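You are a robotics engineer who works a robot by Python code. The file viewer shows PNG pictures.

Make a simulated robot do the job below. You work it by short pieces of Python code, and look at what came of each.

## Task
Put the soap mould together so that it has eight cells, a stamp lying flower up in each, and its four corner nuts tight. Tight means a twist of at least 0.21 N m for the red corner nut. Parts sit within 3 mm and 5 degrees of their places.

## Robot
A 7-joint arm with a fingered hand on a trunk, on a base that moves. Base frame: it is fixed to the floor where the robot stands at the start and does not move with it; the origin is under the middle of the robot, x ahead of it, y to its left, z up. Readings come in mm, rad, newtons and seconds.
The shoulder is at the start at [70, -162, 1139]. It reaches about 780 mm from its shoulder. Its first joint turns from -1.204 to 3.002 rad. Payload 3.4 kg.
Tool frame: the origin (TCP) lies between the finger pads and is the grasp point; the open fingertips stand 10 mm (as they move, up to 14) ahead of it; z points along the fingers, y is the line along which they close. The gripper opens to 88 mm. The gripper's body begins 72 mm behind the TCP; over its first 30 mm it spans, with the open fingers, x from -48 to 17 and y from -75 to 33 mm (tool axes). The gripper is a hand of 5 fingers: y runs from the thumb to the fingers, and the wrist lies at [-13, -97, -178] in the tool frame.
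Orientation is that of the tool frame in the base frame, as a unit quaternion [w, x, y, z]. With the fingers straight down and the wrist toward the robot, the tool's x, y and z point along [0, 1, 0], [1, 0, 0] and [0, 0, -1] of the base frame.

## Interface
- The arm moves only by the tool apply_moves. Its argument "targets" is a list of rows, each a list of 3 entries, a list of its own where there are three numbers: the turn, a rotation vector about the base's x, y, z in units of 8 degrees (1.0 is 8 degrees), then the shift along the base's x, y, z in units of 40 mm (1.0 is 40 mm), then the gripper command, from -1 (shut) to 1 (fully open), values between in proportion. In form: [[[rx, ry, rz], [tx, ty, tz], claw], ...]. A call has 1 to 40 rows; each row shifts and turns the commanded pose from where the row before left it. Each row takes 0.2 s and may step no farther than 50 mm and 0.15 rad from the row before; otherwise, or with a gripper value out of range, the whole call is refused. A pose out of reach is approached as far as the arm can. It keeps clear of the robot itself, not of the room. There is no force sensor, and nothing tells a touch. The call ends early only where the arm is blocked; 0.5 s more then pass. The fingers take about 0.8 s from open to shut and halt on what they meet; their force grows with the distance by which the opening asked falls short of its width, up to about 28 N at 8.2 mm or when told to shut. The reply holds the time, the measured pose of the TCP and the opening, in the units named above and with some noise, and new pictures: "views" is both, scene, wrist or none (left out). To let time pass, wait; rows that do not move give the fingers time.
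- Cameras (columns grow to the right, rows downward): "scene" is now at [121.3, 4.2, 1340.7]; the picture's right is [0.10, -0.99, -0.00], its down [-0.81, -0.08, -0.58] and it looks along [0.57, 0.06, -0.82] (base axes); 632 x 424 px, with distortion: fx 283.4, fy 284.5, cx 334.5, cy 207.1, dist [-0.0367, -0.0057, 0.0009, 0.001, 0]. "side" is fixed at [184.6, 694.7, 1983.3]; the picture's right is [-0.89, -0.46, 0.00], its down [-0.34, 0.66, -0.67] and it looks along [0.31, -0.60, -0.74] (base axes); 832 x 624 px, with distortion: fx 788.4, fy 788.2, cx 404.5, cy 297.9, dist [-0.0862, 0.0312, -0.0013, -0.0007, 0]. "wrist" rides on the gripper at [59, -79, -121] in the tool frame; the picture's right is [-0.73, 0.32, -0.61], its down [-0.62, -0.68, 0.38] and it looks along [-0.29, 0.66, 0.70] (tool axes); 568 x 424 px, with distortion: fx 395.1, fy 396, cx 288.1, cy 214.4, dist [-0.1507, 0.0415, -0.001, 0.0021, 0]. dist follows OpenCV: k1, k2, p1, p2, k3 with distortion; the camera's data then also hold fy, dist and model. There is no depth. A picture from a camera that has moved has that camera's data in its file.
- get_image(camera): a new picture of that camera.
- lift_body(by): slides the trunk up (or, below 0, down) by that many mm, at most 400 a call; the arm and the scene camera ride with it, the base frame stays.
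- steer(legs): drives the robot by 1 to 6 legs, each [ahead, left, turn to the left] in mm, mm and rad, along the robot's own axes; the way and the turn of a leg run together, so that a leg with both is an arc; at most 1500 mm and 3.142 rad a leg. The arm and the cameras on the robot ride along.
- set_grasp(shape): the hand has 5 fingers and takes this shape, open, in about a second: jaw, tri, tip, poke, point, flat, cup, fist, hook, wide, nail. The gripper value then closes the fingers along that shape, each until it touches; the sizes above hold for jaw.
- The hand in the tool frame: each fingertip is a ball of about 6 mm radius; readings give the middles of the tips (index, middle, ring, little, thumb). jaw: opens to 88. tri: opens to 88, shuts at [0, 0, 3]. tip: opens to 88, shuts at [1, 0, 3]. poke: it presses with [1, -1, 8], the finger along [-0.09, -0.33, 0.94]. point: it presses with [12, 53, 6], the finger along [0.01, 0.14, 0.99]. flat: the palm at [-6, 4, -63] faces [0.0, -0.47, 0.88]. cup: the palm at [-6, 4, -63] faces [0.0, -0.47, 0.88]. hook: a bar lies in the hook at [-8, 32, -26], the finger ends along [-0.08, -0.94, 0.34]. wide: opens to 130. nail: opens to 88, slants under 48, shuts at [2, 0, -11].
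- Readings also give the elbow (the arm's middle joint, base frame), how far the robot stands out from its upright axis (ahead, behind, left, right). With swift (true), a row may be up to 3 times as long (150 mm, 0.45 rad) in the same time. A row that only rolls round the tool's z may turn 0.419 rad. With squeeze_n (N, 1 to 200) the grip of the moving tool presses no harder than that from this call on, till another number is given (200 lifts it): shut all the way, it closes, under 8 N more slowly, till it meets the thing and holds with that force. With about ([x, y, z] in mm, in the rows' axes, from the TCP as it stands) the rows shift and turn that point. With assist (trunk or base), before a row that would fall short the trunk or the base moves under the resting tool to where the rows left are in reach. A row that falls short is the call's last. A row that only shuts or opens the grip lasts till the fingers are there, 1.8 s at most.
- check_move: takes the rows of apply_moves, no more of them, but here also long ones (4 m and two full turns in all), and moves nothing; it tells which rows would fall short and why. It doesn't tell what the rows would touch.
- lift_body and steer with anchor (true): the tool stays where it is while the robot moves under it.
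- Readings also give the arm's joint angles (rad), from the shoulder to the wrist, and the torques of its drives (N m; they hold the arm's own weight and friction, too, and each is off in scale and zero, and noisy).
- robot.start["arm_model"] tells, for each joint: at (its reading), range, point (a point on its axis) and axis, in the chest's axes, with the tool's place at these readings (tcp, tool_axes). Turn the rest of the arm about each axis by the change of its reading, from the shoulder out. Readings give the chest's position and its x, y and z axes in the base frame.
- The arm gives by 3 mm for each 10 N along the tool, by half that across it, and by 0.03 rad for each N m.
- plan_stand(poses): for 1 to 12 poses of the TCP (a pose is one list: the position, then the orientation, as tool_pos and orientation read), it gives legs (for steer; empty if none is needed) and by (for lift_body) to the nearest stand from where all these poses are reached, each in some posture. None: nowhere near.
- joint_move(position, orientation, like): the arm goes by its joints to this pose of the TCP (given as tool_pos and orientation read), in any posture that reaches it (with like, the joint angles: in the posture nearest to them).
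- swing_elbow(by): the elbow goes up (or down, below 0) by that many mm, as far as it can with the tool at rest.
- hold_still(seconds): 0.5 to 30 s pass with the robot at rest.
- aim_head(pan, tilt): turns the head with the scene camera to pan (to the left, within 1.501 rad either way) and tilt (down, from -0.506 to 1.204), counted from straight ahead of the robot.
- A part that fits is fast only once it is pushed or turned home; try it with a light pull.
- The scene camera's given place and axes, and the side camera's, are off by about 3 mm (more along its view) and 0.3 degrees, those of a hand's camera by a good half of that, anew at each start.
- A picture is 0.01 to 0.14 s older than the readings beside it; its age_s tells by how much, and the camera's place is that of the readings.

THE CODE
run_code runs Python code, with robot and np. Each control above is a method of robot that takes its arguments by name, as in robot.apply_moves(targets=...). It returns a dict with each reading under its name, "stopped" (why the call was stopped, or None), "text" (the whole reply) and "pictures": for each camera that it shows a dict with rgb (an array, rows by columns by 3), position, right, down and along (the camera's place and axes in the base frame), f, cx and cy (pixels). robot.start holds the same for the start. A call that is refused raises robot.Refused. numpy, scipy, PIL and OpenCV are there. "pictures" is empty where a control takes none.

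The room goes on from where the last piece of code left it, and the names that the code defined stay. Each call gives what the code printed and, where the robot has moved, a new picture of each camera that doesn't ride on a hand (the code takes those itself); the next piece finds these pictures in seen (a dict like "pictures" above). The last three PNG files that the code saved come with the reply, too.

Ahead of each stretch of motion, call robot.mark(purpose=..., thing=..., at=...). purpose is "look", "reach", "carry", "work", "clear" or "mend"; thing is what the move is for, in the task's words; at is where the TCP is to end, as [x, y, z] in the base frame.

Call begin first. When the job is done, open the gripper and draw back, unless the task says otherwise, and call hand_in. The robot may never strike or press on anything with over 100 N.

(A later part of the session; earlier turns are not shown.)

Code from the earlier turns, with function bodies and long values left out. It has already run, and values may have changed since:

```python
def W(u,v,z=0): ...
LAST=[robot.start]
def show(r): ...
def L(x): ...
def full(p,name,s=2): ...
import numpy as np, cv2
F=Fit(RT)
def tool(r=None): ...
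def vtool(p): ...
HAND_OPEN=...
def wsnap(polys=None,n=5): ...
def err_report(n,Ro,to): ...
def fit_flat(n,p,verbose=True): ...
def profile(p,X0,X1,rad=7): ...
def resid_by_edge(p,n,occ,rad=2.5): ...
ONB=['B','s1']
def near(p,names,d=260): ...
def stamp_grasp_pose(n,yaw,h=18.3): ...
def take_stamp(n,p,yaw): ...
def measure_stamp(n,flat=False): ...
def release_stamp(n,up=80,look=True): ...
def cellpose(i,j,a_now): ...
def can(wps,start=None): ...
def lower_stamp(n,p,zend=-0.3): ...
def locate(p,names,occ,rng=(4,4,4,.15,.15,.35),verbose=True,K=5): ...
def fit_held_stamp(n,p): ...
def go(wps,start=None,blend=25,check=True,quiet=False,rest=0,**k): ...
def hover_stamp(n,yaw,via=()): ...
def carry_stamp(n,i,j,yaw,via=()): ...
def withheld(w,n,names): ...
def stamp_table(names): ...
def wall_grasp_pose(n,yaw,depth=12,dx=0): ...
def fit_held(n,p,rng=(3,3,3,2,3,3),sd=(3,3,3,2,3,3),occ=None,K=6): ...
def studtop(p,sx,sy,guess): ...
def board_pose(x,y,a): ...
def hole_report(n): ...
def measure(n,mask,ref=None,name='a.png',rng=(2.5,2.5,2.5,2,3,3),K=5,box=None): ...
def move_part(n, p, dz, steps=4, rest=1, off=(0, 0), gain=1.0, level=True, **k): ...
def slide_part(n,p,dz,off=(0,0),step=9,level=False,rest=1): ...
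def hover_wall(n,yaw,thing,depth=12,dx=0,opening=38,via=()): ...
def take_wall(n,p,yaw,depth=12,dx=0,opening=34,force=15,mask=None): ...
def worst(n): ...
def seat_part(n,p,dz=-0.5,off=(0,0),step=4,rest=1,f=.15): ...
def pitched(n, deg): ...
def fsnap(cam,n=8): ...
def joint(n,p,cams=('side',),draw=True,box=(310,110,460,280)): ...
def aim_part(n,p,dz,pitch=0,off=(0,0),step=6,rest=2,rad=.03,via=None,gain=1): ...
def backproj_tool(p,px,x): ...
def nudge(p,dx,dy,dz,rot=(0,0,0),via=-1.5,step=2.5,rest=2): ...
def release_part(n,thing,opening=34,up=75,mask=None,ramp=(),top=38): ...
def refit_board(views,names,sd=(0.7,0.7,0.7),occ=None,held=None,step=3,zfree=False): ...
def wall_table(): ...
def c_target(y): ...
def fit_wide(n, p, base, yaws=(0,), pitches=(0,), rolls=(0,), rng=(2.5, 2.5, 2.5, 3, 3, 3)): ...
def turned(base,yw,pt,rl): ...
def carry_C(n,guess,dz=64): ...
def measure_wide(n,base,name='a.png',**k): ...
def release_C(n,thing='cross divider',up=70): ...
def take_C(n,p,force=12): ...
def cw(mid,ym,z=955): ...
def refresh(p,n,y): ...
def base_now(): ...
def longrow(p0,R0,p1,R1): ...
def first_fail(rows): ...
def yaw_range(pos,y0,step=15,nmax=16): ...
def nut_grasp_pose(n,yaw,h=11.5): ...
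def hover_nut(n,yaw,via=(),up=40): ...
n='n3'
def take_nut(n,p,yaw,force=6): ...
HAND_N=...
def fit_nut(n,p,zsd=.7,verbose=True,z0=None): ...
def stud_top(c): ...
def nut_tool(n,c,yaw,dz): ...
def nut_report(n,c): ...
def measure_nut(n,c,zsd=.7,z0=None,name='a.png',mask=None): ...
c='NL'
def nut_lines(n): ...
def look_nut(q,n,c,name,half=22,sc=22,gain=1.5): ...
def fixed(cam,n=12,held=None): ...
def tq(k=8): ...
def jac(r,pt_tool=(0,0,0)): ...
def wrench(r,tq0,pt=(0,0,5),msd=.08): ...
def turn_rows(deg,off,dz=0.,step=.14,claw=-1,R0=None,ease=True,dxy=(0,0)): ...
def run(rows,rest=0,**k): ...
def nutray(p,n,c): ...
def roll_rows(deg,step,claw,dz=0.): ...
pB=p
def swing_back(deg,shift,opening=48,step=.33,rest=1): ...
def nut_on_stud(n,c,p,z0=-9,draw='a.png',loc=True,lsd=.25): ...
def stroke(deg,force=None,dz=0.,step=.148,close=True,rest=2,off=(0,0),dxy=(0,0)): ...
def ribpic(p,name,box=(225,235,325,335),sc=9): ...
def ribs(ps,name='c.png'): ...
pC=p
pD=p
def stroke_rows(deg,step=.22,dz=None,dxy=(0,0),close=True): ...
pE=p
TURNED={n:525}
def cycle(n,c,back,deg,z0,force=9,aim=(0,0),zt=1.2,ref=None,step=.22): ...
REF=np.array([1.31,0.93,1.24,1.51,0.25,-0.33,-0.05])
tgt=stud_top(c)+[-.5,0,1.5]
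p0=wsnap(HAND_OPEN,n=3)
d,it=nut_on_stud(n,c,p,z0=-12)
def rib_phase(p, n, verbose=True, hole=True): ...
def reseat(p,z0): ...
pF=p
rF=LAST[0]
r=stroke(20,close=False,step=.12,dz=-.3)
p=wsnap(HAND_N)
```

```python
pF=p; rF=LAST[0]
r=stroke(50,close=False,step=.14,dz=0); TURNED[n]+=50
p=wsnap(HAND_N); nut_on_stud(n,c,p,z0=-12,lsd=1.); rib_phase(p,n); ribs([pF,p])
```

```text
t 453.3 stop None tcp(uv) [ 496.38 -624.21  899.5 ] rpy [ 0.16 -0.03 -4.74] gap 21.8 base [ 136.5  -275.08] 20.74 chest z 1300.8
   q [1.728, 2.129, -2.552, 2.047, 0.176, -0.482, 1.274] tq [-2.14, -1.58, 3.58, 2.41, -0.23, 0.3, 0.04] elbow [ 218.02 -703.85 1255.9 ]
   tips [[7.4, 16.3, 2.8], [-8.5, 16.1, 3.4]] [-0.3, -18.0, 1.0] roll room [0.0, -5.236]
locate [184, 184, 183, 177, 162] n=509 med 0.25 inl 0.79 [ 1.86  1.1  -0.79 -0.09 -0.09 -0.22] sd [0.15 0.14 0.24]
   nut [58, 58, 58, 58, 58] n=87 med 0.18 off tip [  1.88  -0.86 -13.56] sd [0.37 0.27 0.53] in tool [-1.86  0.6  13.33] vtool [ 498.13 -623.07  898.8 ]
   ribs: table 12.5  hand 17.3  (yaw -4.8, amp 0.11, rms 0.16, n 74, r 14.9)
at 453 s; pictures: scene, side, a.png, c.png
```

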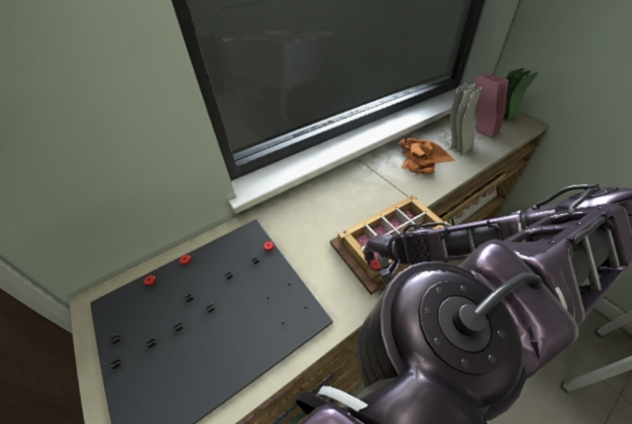

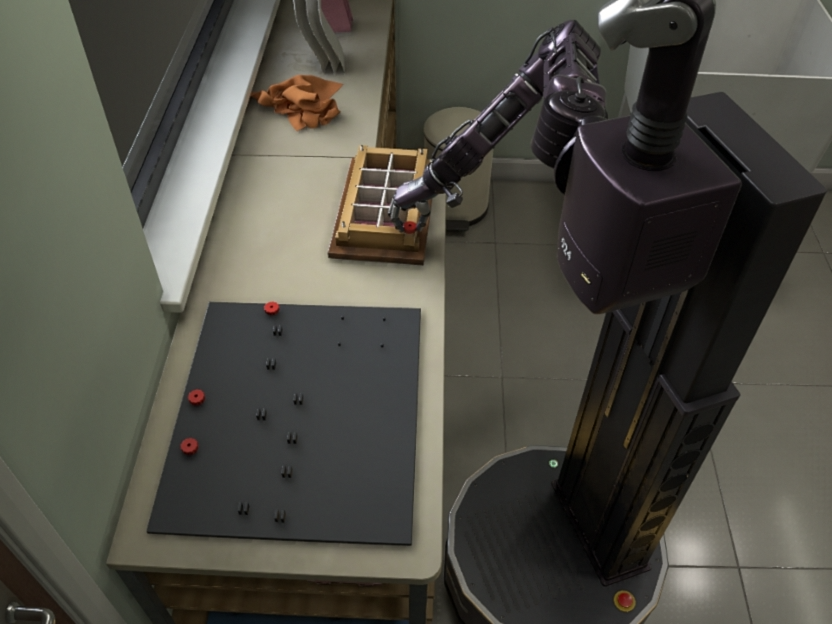

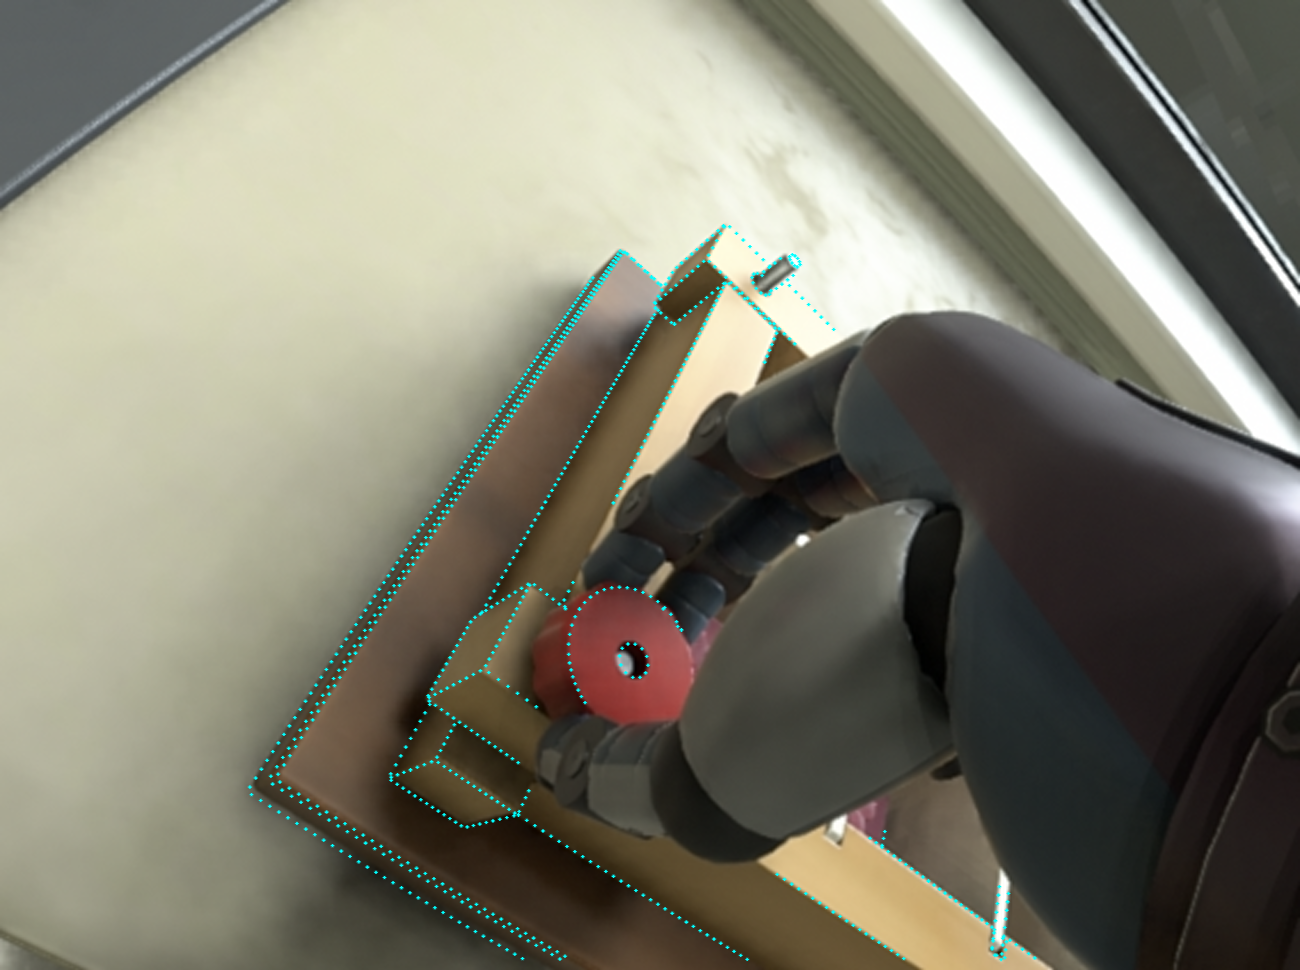

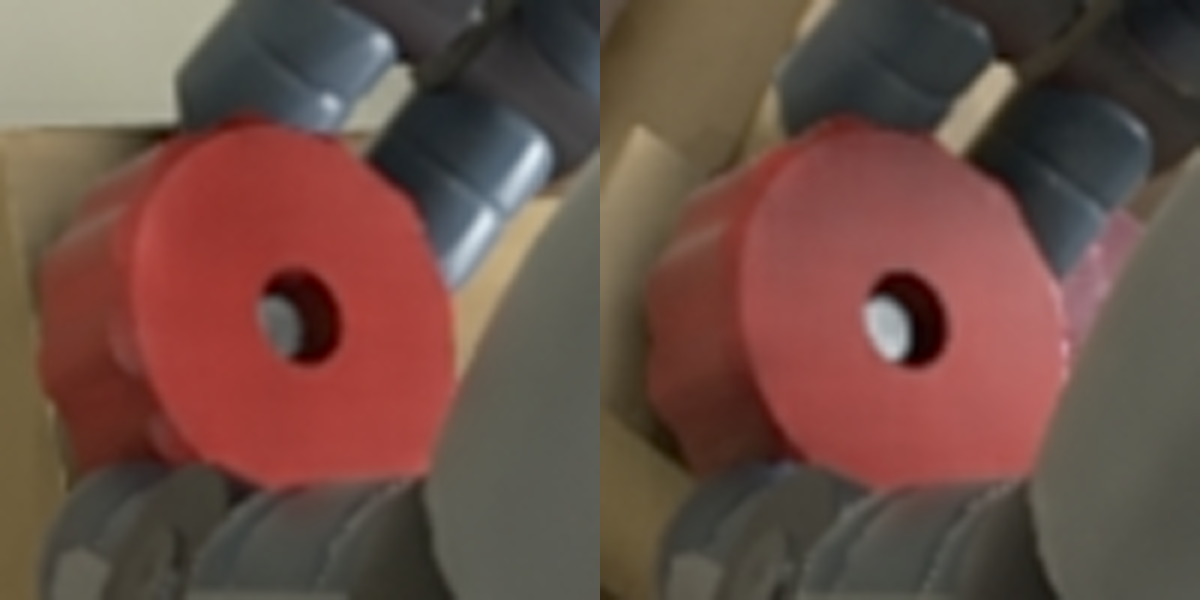

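```python
pF=p; rF=LAST[0]
r=stroke(70,close=False,step=.14,dz=0); TURNED[n]+=70
wrench(r,REF); wrench(r,np.array([3.18,-0.18,2.66,1.61,-0.34,0.0,0.07]))
p=wsnap(HAND_N); nut_on_stud(n,c,p,z0=-12); rib_phase(p,n); ribs([pF,p]); print(TURNED)
```

```text
t 456.0 stop None tcp(uv) [ 495.36 -624.51  900.4 ] rpy [ -0.04  -0.11 -74.75] gap 21.8 base [ 136.5  -275.08] 20.74 chest z 1302.7
   q [1.407, 1.578, -2.417, 2.135, 0.499, -1.344, 2.714] tq [3.63, 0.51, 3.18, 0.67, -0.92, -0.4, 0.15] elbow [ 380.43 -681.98 1278.6 ]
   tips [[7.4, 16.3, 2.8], [-6.7, 15.9, 3.7]] [-2.5, -17.7, 1.5] roll room [0.524, -2.793]
   wrench by hand F(board) [ 5.24 -0.43  1.55] M [ 0.01 -0.05  0.04] sd [0.53 0.52 1.11 0.08 0.07 0.05] res [ 0.19  0.33 -0.2   0.18 -0.07  0.01  0.01]
   wrench by hand F(board) [ 2.19 -2.15  0.92] M [ 0.01 -0.05  0.04] sd [0.53 0.52 1.11 0.08 0.07 0.05] res [-0.17  0.41 -0.11  0.17 -0.06  0.01  0.01]
locate [537, 536, 536, 535, 336] n=1313 med 0.26 inl 0.76 [ 1.06  1.31 -0.96  0.01  0.1  -0.06] sd [0.13 0.05 0.11]
   nut [55, 55, 55, 55, 55] n=85 med 0.23 off tip [ -0.33  -0.09 -12.39] sd [0.1  0.22 0.27] in tool [-0.56  0.32 13.57] vtool [ 496.86 -623.54  900.2 ]
   ribs: table 16.1  hand 1.0  (yaw -74.8, amp 0.28, rms 0.19, n 82, r 14.5)
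{'n3': 1560}
at 456 s; pictures: scene, side, a.png, c.png
```

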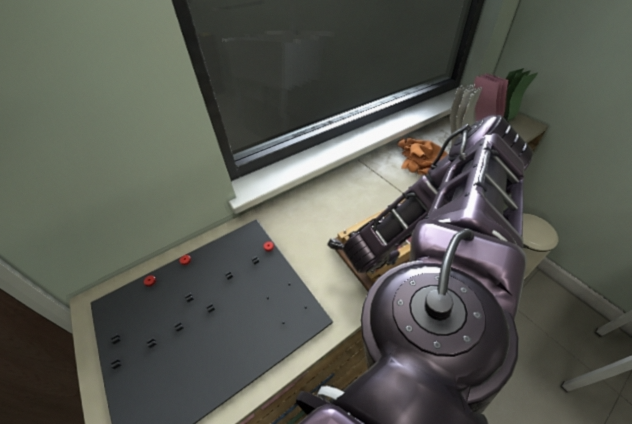

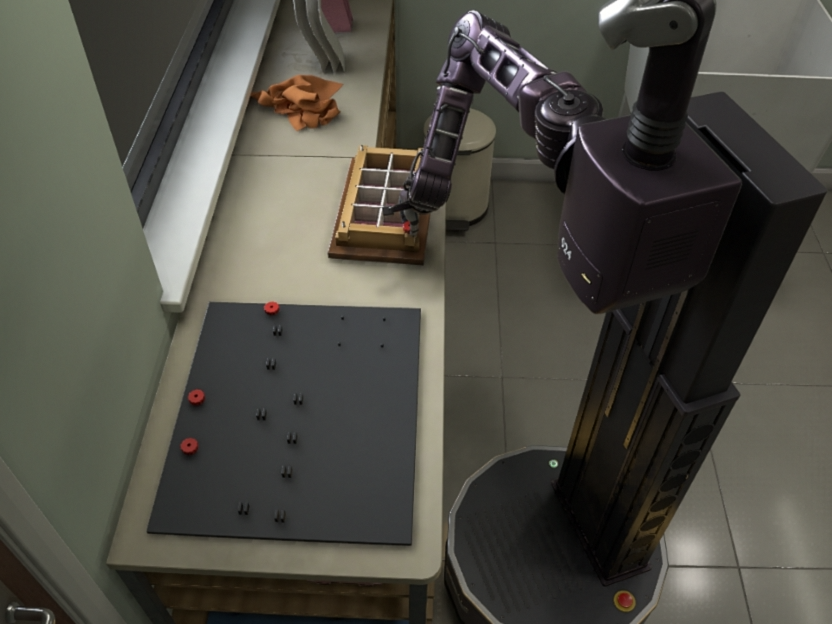

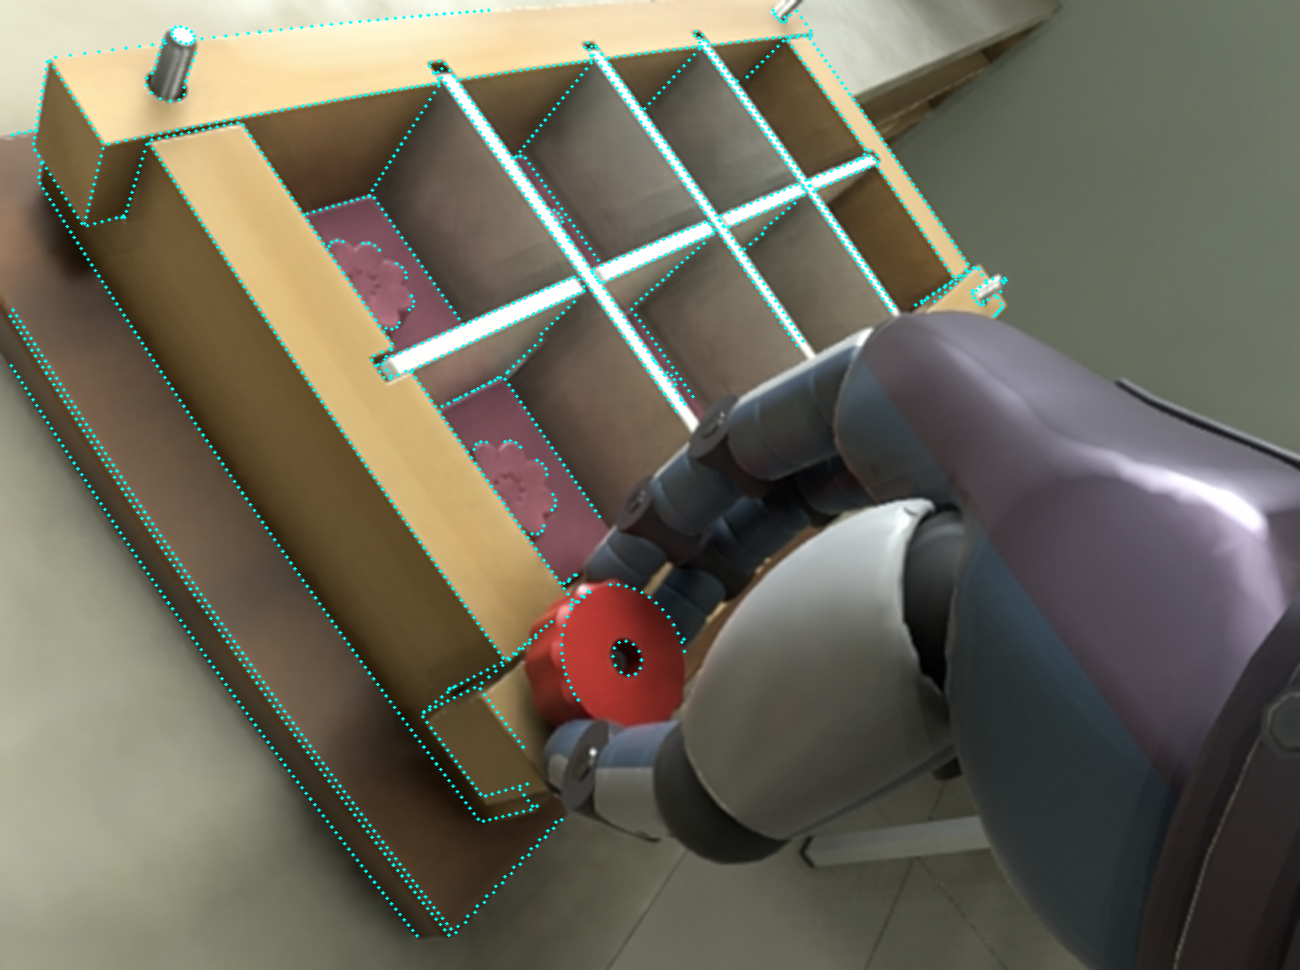

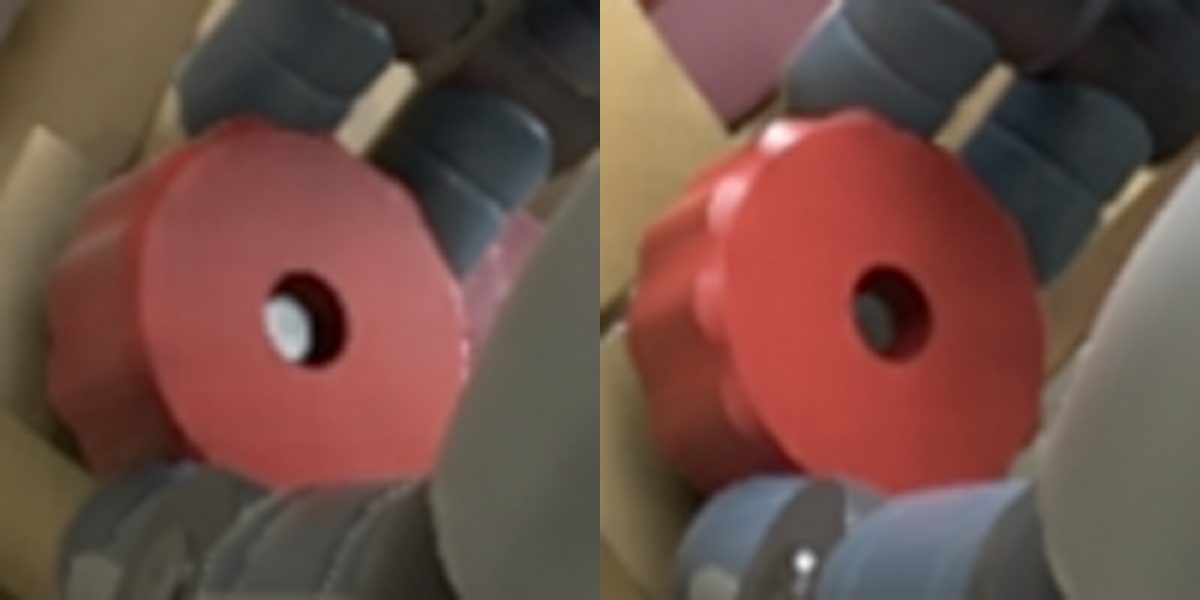

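```python
tgt=stud_top(c)+[-.8,0,0.]
r=swing_back(70,np.clip(tgt-tool()[0],-2.5,2.5)*.9,opening=44,step=.25,rest=2); rO=r
p0=wsnap(HAND_OPEN,n=5); d,it=nut_on_stud(n,c,p0,z0=-12.4,draw=None); rib_phase(p0,n)
assert not r['stopped'] and np.linalg.norm(it[:2]-[-.8,-.3])<3.2
r=stroke(35,force=24,step=.11); wrench(r,np.array(rO['joint torques']))
p=wsnap(HAND_N); nut_on_stud(n,c,p,z0=-12.4); rib_phase(p,n); ribs([p0,p])
```

```text
t 459.0 stop None tcp(uv) [ 497.08 -623.43  899.  ] rpy [-0.16  0.03 -4.74] gap 43.7 base [ 136.5  -275.08] 20.74 chest z 1304.4
   q [1.173, 1.831, -2.332, 2.035, -0.408, -0.543, 2.15] tq [0.46, 3.24, 1.9, 1.1, -0.2, -0.19, 0.05] elbow [ 306.94 -706.85 1310.4 ]
   tips [[7.2, 28.0, 3.3], [-7.3, 27.8, 3.8]] [0.3, -28.6, 2.6] roll room [1.745, -1.571]
locate [162, 162, 162, 160, 158] n=504 med 0.37 inl 0.73 [ 1.7   0.24 -1.44  0.01 -0.03  0.11] sd [0.16 0.15 0.26]
   nut [44, 44, 44, 44, 43] n=75 med 0.28 off tip [  0.3    0.2  -10.89] sd [0.19 0.17 0.35] in tool [-1.37 -1.21  9.62] vtool [ 498.41 -622.5   897.75]
   ribs: table 18.2  hand 22.9  (yaw -4.7, amp 0.38, rms 0.26, n 121, r 14.6)
t 462.2 stop None tcp(uv) [ 498.27 -622.78  898.8 ] rpy [  0.11  -0.23 -39.8 ] gap 16.0 base [ 136.5  -275.08] 20.74 chest z 1308.9
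   q [1.098, 1.681, -2.255, 2.142, 0.012, -1.04, 2.423] tq [0.48, 4.27, 1.27, 0.36, 0.26, -0.64, 0.08] elbow [ 348.59 -692.9  1298.4 ]
   tips [[8.2, 12.8, 3.3], [-8.9, 15.3, 4.2]] [-3.8, -17.4, 1.5] roll room [1.047, -1.047]
   wrench by hand F(board) [-1.   -2.05  0.29] M [-0.02  0.05 -0.17] sd [0.68 0.47 1.39 0.08 0.07 0.05] res [ 0.76 -0.08  0.09 -0.02  0.09 -0.01 -0.01]
locate [251, 251, 251, 250, 250] n=738 med 0.26 inl 0.86 [-0.34  1.07 -0.66  0.    0.01 -0.06] sd [0.21 0.14 0.16]
   nut [30, 30, 30, 30, 30] n=57 med 0.35 off tip [ -0.03  -0.19 -12.32] sd [0.12 0.22 0.3 ] in tool [-3.7  -0.24 11.51] vtool [ 499.23 -621.44  898.21]
   ribs: table 12.7  hand 22.5  (yaw -39.7, amp 0.36, rms 0.37, n 76, r 14.9)
at 462 s; pictures: scene, side, a.png, c.png
```

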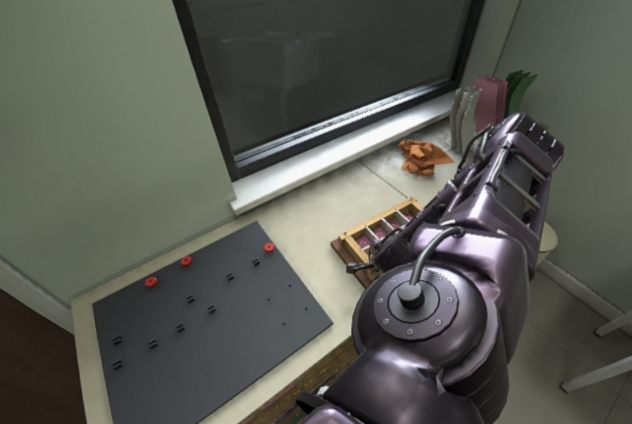

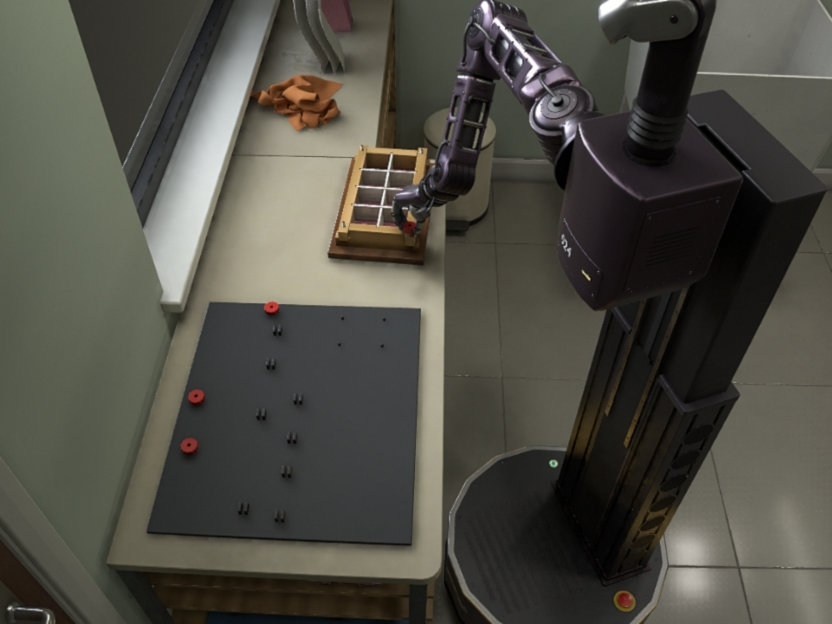

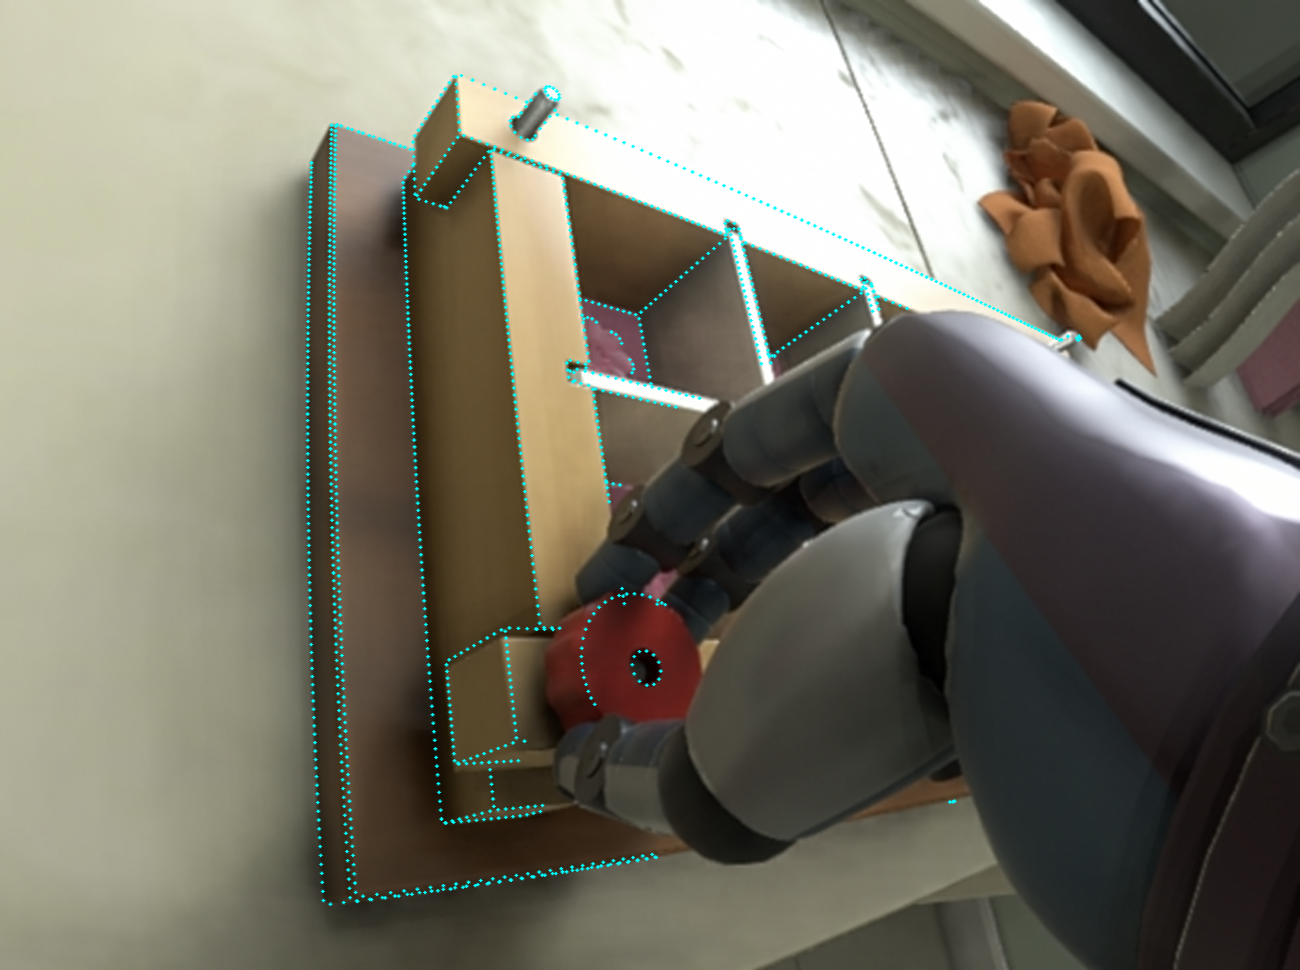

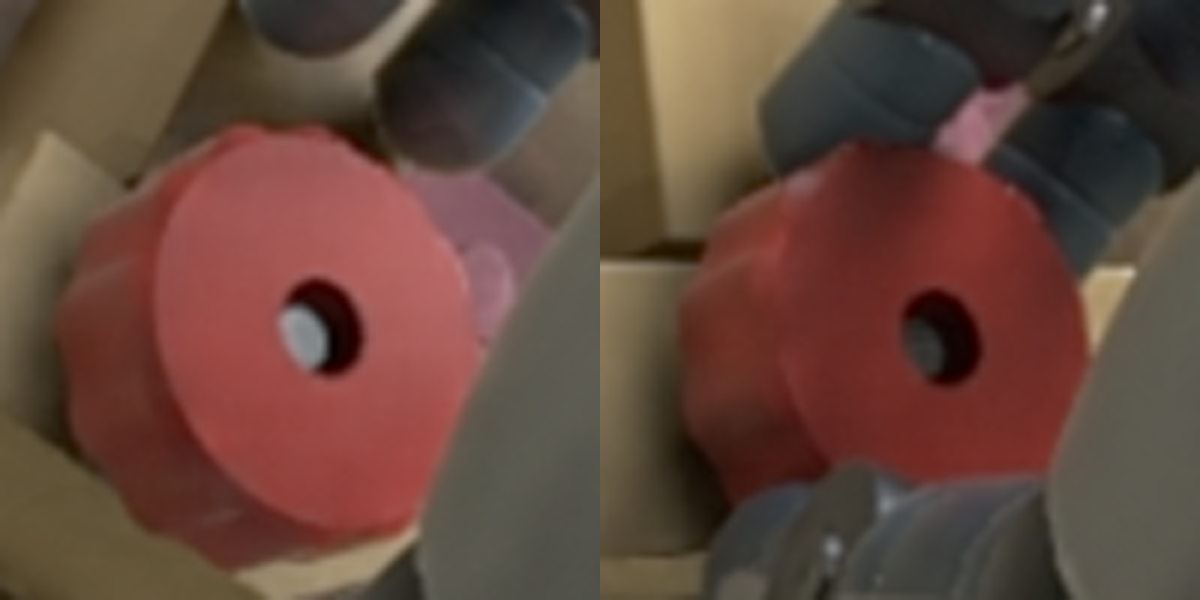

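```python
pF=p; rF=LAST[0]
r=stroke(18,close=False,step=.09); wrench(r,np.array(rF['joint torques'])); wrench(r,REF); print(jac(r)[6])
p=wsnap(HAND_N); nut_on_stud(n,c,p,z0=-12.4); rib_phase(p,n); ribs([pF,p])
```

```text
t 463.7 stop None tcp(uv) [ 497.39 -623.47  900.1 ] rpy [  0.16   0.05 -57.46] gap 15.8 base [ 136.5  -275.08] 20.74 chest z 1307.9
   q [1.119, 1.611, -2.218, 2.143, 0.251, -1.211, 2.58] tq [2.55, 2.88, 2.46, 1.69, -0.56, -0.11, 0.18] elbow [ 368.57 -685.37 1290.6 ]
   tips [[8.9, 12.7, 2.4], [-7.1, 14.8, 3.3]] [-3.2, -16.5, 0.8] roll room [0.873, -1.222]
   wrench by hand F(board) [1.82 3.57 2.07] M [ 0.01 -0.1   0.12] sd [0.6  0.5  1.23 0.08 0.07 0.05] res [ 0.37  0.04 -0.52  0.23 -0.16 -0.01  0.02]
   wrench by hand F(board) [2.43 0.9  2.18] M [ 0.12 -0.12  0.  ] sd [0.6  0.5  1.23 0.08 0.07 0.05] res [-0.31  2.32 -0.37  0.16 -0.19  0.14  0.02]
[ 0.03  0.01  0.01  0.33 -0.51 -0.8 ]
locate [405, 403, 402, 402, 402] n=1032 med 0.27 inl 0.73 [-0.03  0.33 -0.92 -0.06  0.01 -0.04] sd [0.16 0.07 0.13]
   nut [41, 41, 41, 41, 41] n=74 med 0.31 off tip [ -0.28  -0.11 -12.25] sd [0.09 0.23 0.29] in tool [-2.46  0.09 12.02] vtool [ 498.48 -622.66  898.8 ]
   ribs: table 29.4  hand 27.0  (yaw -57.6, amp 0.15, rms 0.30, n 81, r 14.8)
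at 464 s; pictures: scene, side, a.png, c.png
```

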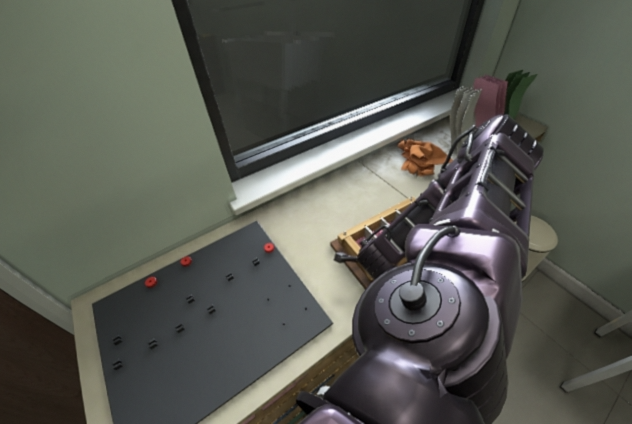

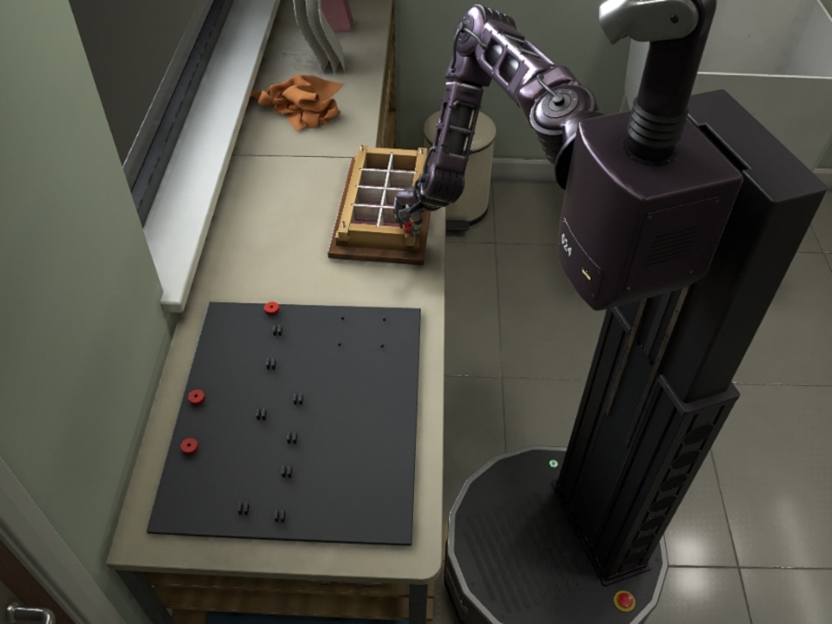

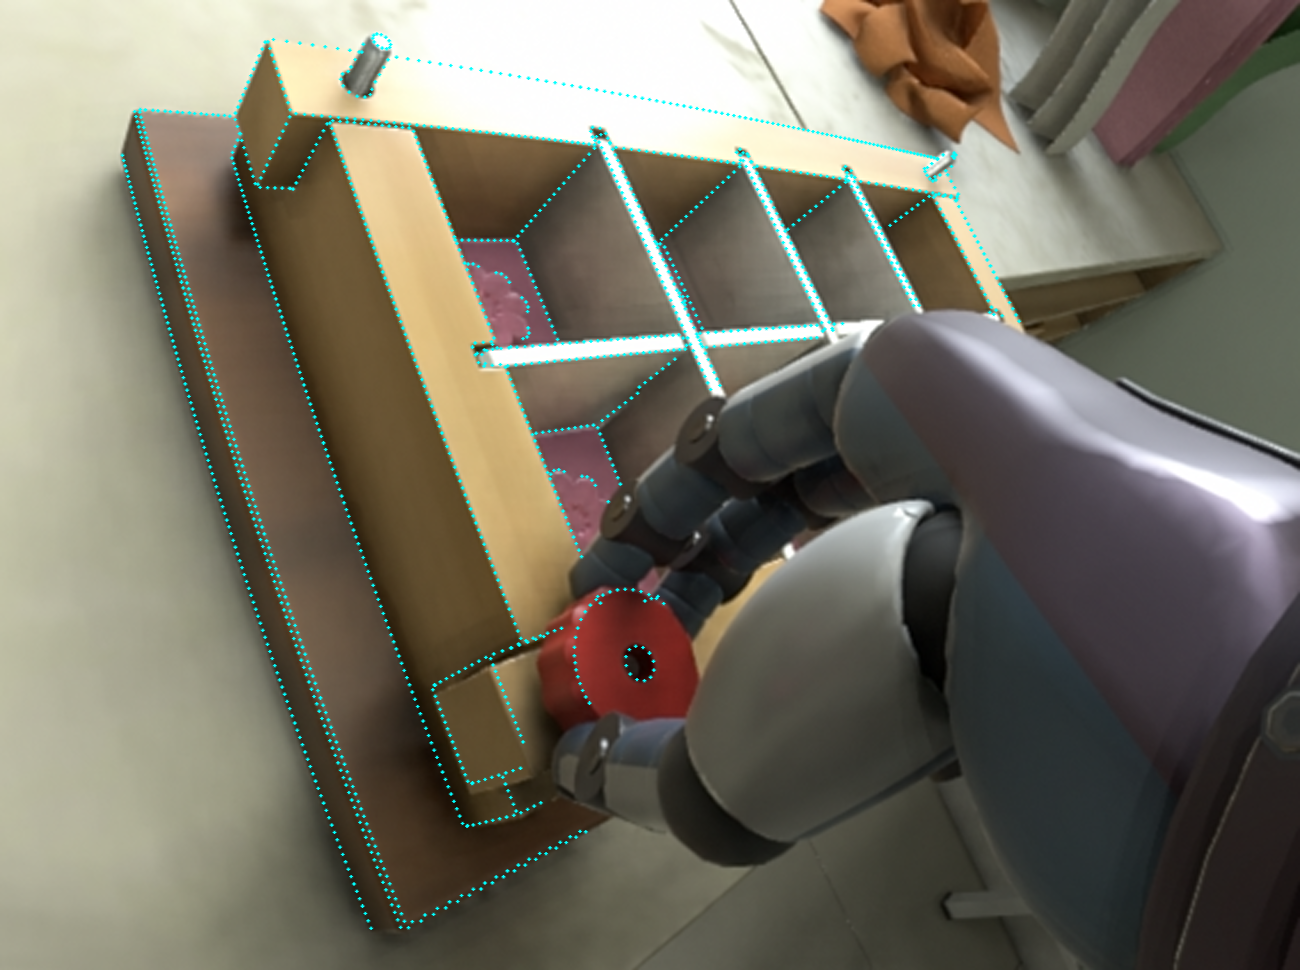

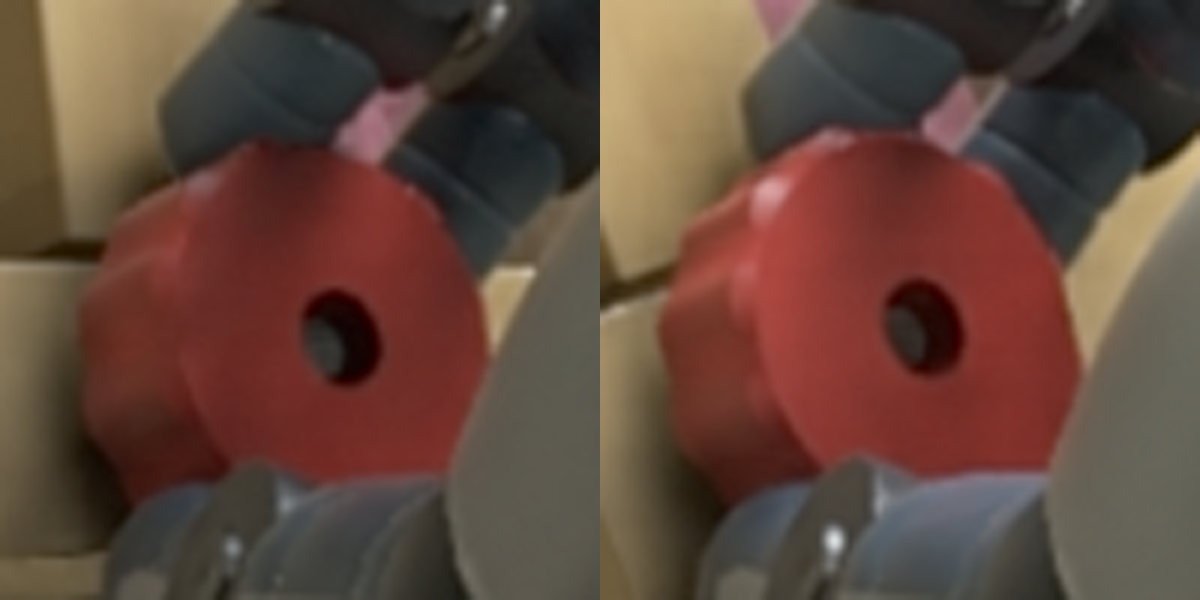

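```python
LOG=[]; _show=show
def show(r):
    LOG.append({k:r[k] for k in('time','joint angles','joint torques','chest axes','finger_gap','tool_pos','orientation','fingertips')}); return _show(r)
pF=p; rF=LAST[0]
r=stroke(20,close=False,step=.09); wrench(r,np.array(rF['joint torques'])); wrench(r,REF); wrench(r,np.array([3.18,-0.18,2.66,1.61,-0.34,0.0,0.07])); print(jac(r)[6])
p=wsnap(HAND_N); nut_on_stud(n,c,p,z0=-12.4); rib_phase(p,n); ribs([pF,p])
```

```text
t 465.5 stop None tcp(uv) [ 494.84 -623.27  899.2 ] rpy [ -0.04  -0.11 -77.54] gap 16.0 base [ 136.5  -275.08] 20.74 chest z 1304.6
   q [1.148, 1.552, -2.162, 2.119, 0.538, -1.354, 2.761] tq [4.31, 2.19, 3.85, 0.92, -1.49, -0.25, 0.26] elbow [ 389.52 -677.18 1278.4 ]
   tips [[5.6, 16.1, 3.3], [-5.4, 10.3, 1.9]] [2.6, -16.7, 2.3] roll room [0.524, -1.745]
   wrench by hand F(board) [ 4.02 -0.57  1.13] M [-0.02 -0.02  0.1 ] sd [0.52 0.52 1.09 0.08 0.07 0.05] res [ 0.19 -0.49 -0.16  0.09 -0.03 -0.03  0.01]
   wrench by hand F(board) [ 6.87 -0.07  2.67] M [ 0.07 -0.15  0.08] sd [0.52 0.52 1.09 0.08 0.07 0.05] res [-0.09  1.79 -0.43  0.56 -0.19  0.08  0.02]
   wrench by hand F(board) [ 3.83 -1.85  2.05] M [ 0.07 -0.15  0.1 ] sd [0.52 0.52 1.09 0.08 0.07 0.05] res [-0.43  1.96 -0.34  0.55 -0.18  0.09  0.02]
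[ 0.03 -0.    0.01  0.13 -0.59 -0.8 ]
locate [282, 280, 273, 268, 227] n=1183 med 0.47 inl 0.61 [-3.66 -0.44 -0.89  0.05  0.33  1.06] sd [0.18 0.06 0.13]
   nut [68, 68, 68, 68, 68] n=105 med 0.20 off tip [  0.72  -0.2  -14.43] sd [0.1  0.19 0.24] in tool [ 5.93  0.32 13.25] vtool [ 491.67 -625.22  897.85]
   ribs: table 13.6  hand 0.3  (yaw -76.7, amp 0.28, rms 0.25, n 85, r 14.6)
at 466 s; pictures: scene, side, a.png, c.png
```

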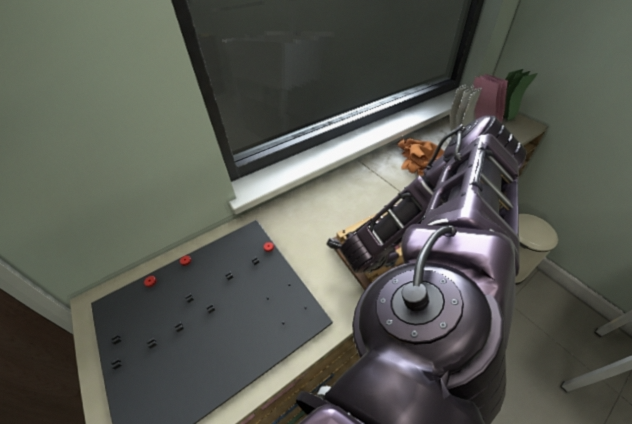

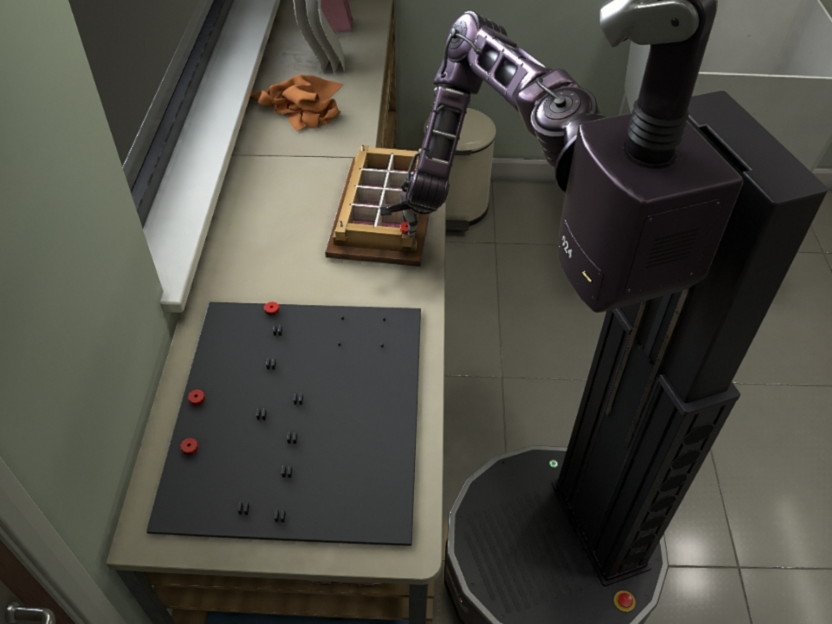

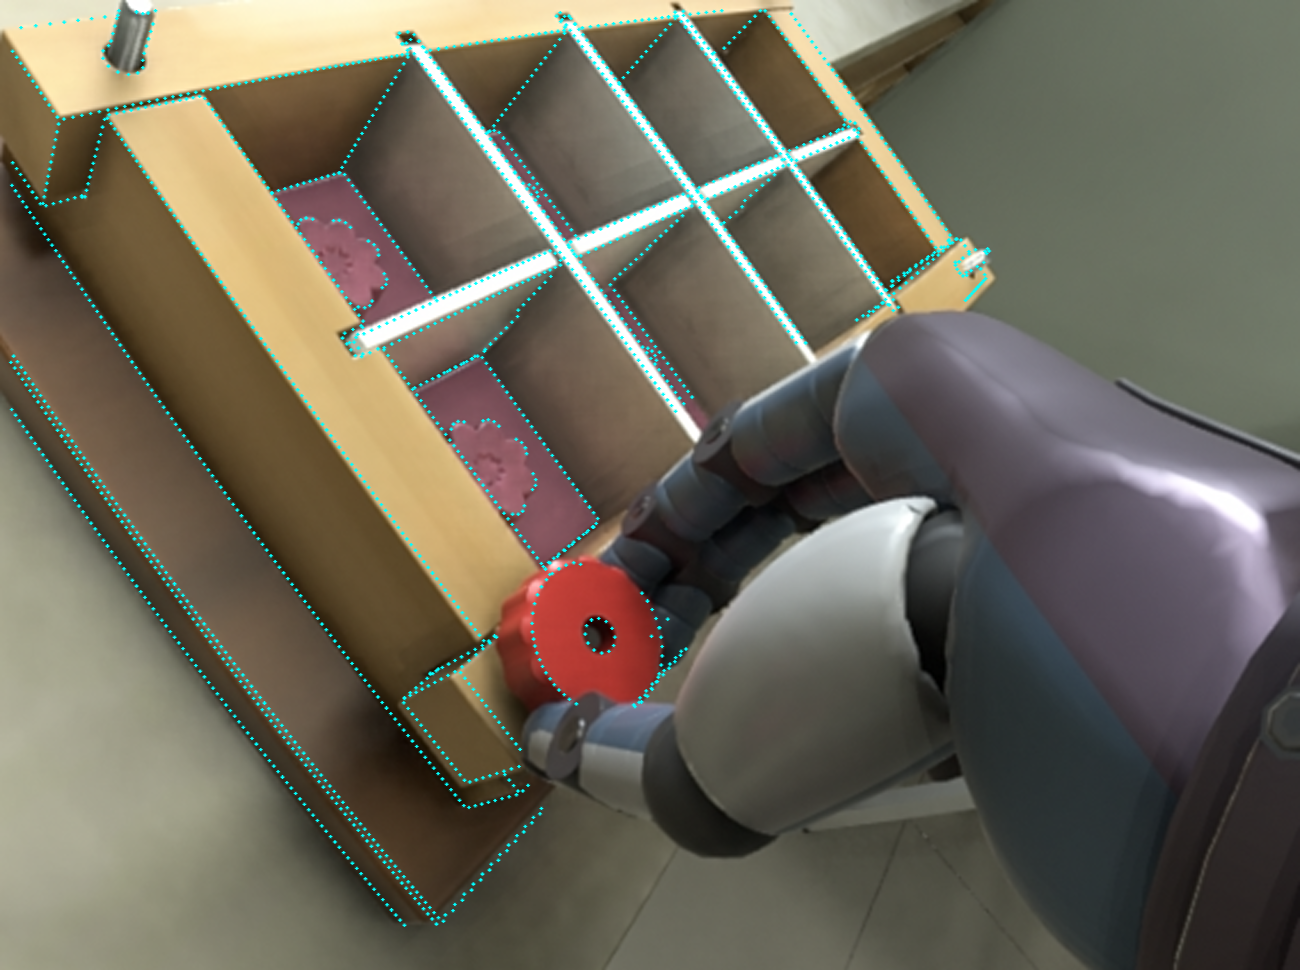

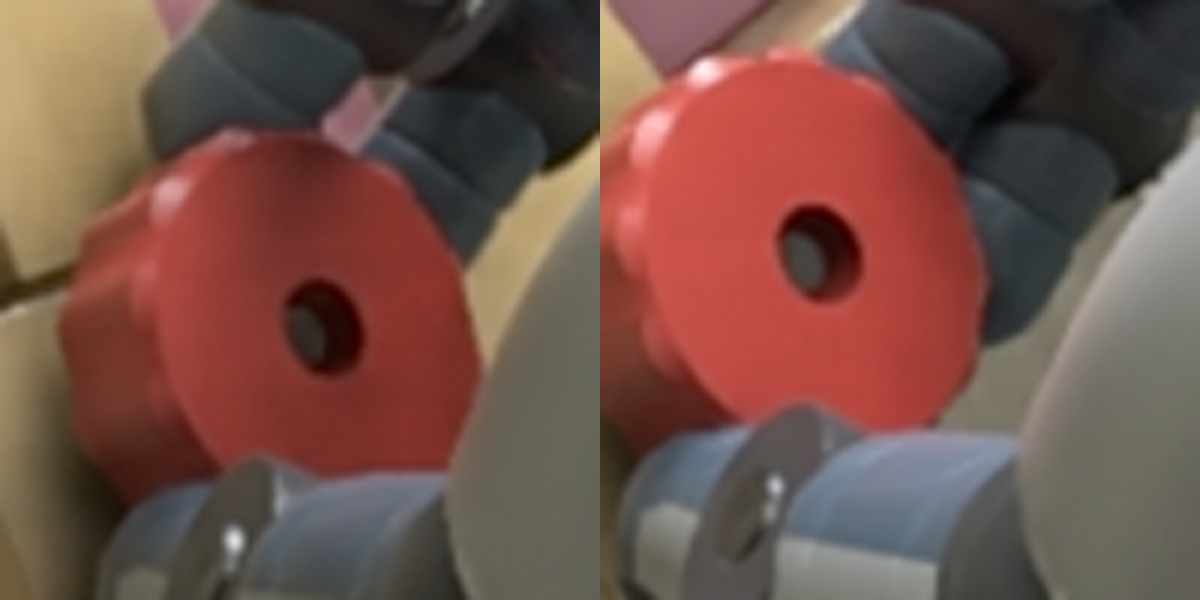

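```python
robot.mark(purpose='mend',thing='corner nut',at=L(W(*tool()[0])))
rF=LAST[0]; pF=p
r=run([[[0,0,0],[0,0,0],50/44-1]],rest=2); rO=r
wrench(rF,np.array(rO['joint torques'])); print(jac(rF))
p=wsnap(HAND_OPEN); full(p,'b.png',2.29)
print(ONB); print({k:round(v,2) for k,v in F.G.items() if k.startswith('B.')})
```

```text
t 468.1 stop None tcp(uv) [ 497.9  -622.16  900.2 ] rpy [  0.22  -0.07 -77.76] gap 49.9 base [ 136.5  -275.08] 20.74 chest z 1303.8
   q [1.15, 1.548, -2.161, 2.115, 0.539, -1.356, 2.763] tq [2.28, 3.27, 1.98, 1.41, -0.35, -0.21, 0.04] elbow [ 387.49 -679.87 1278.1 ]
   tips [[6.7, 30.6, 3.1], [-7.0, 31.1, 1.7]] [1.2, -31.2, 1.9] roll room [0.524, -1.571]
   wrench by hand F(board) [4.88 0.34 1.72] M [-0.03 -0.07  0.01] sd [0.52 0.52 1.09 0.08 0.07 0.05] res [-0.14 -0.6  -0.27  0.27 -0.09 -0.04  0.02]
[[ 0.38  0.14  0.14  0.35 -0.94 -0.  ]
 [-0.15 -0.37  0.12 -0.38 -0.14 -0.91]
 [ 0.38  0.15  0.14  0.37 -0.93 -0.01]
 [-0.15  0.36  0.01  0.79  0.31  0.53]
 [-0.18  0.02 -0.04  0.23  0.66 -0.72]
 [ 0.04  0.18 -0.09  0.97 -0.09  0.22]
 [ 0.03 -0.    0.01  0.13 -0.59 -0.8 ]]
['B', 's1', 's8', 's6', 's7', 's2', 's3', 's4', 'S2', 's5', 'S1', 'L1', 'L2', 'D', 'C3', 'C2', 'C1']
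{'B.u': 554.89, 'B.v': -756.75, 'B.a': -4.32, 'B.z': 0, 'B.rx': 0.0, 'B.ry': 0.0}
at 468 s; pictures: scene, side, b.png
```

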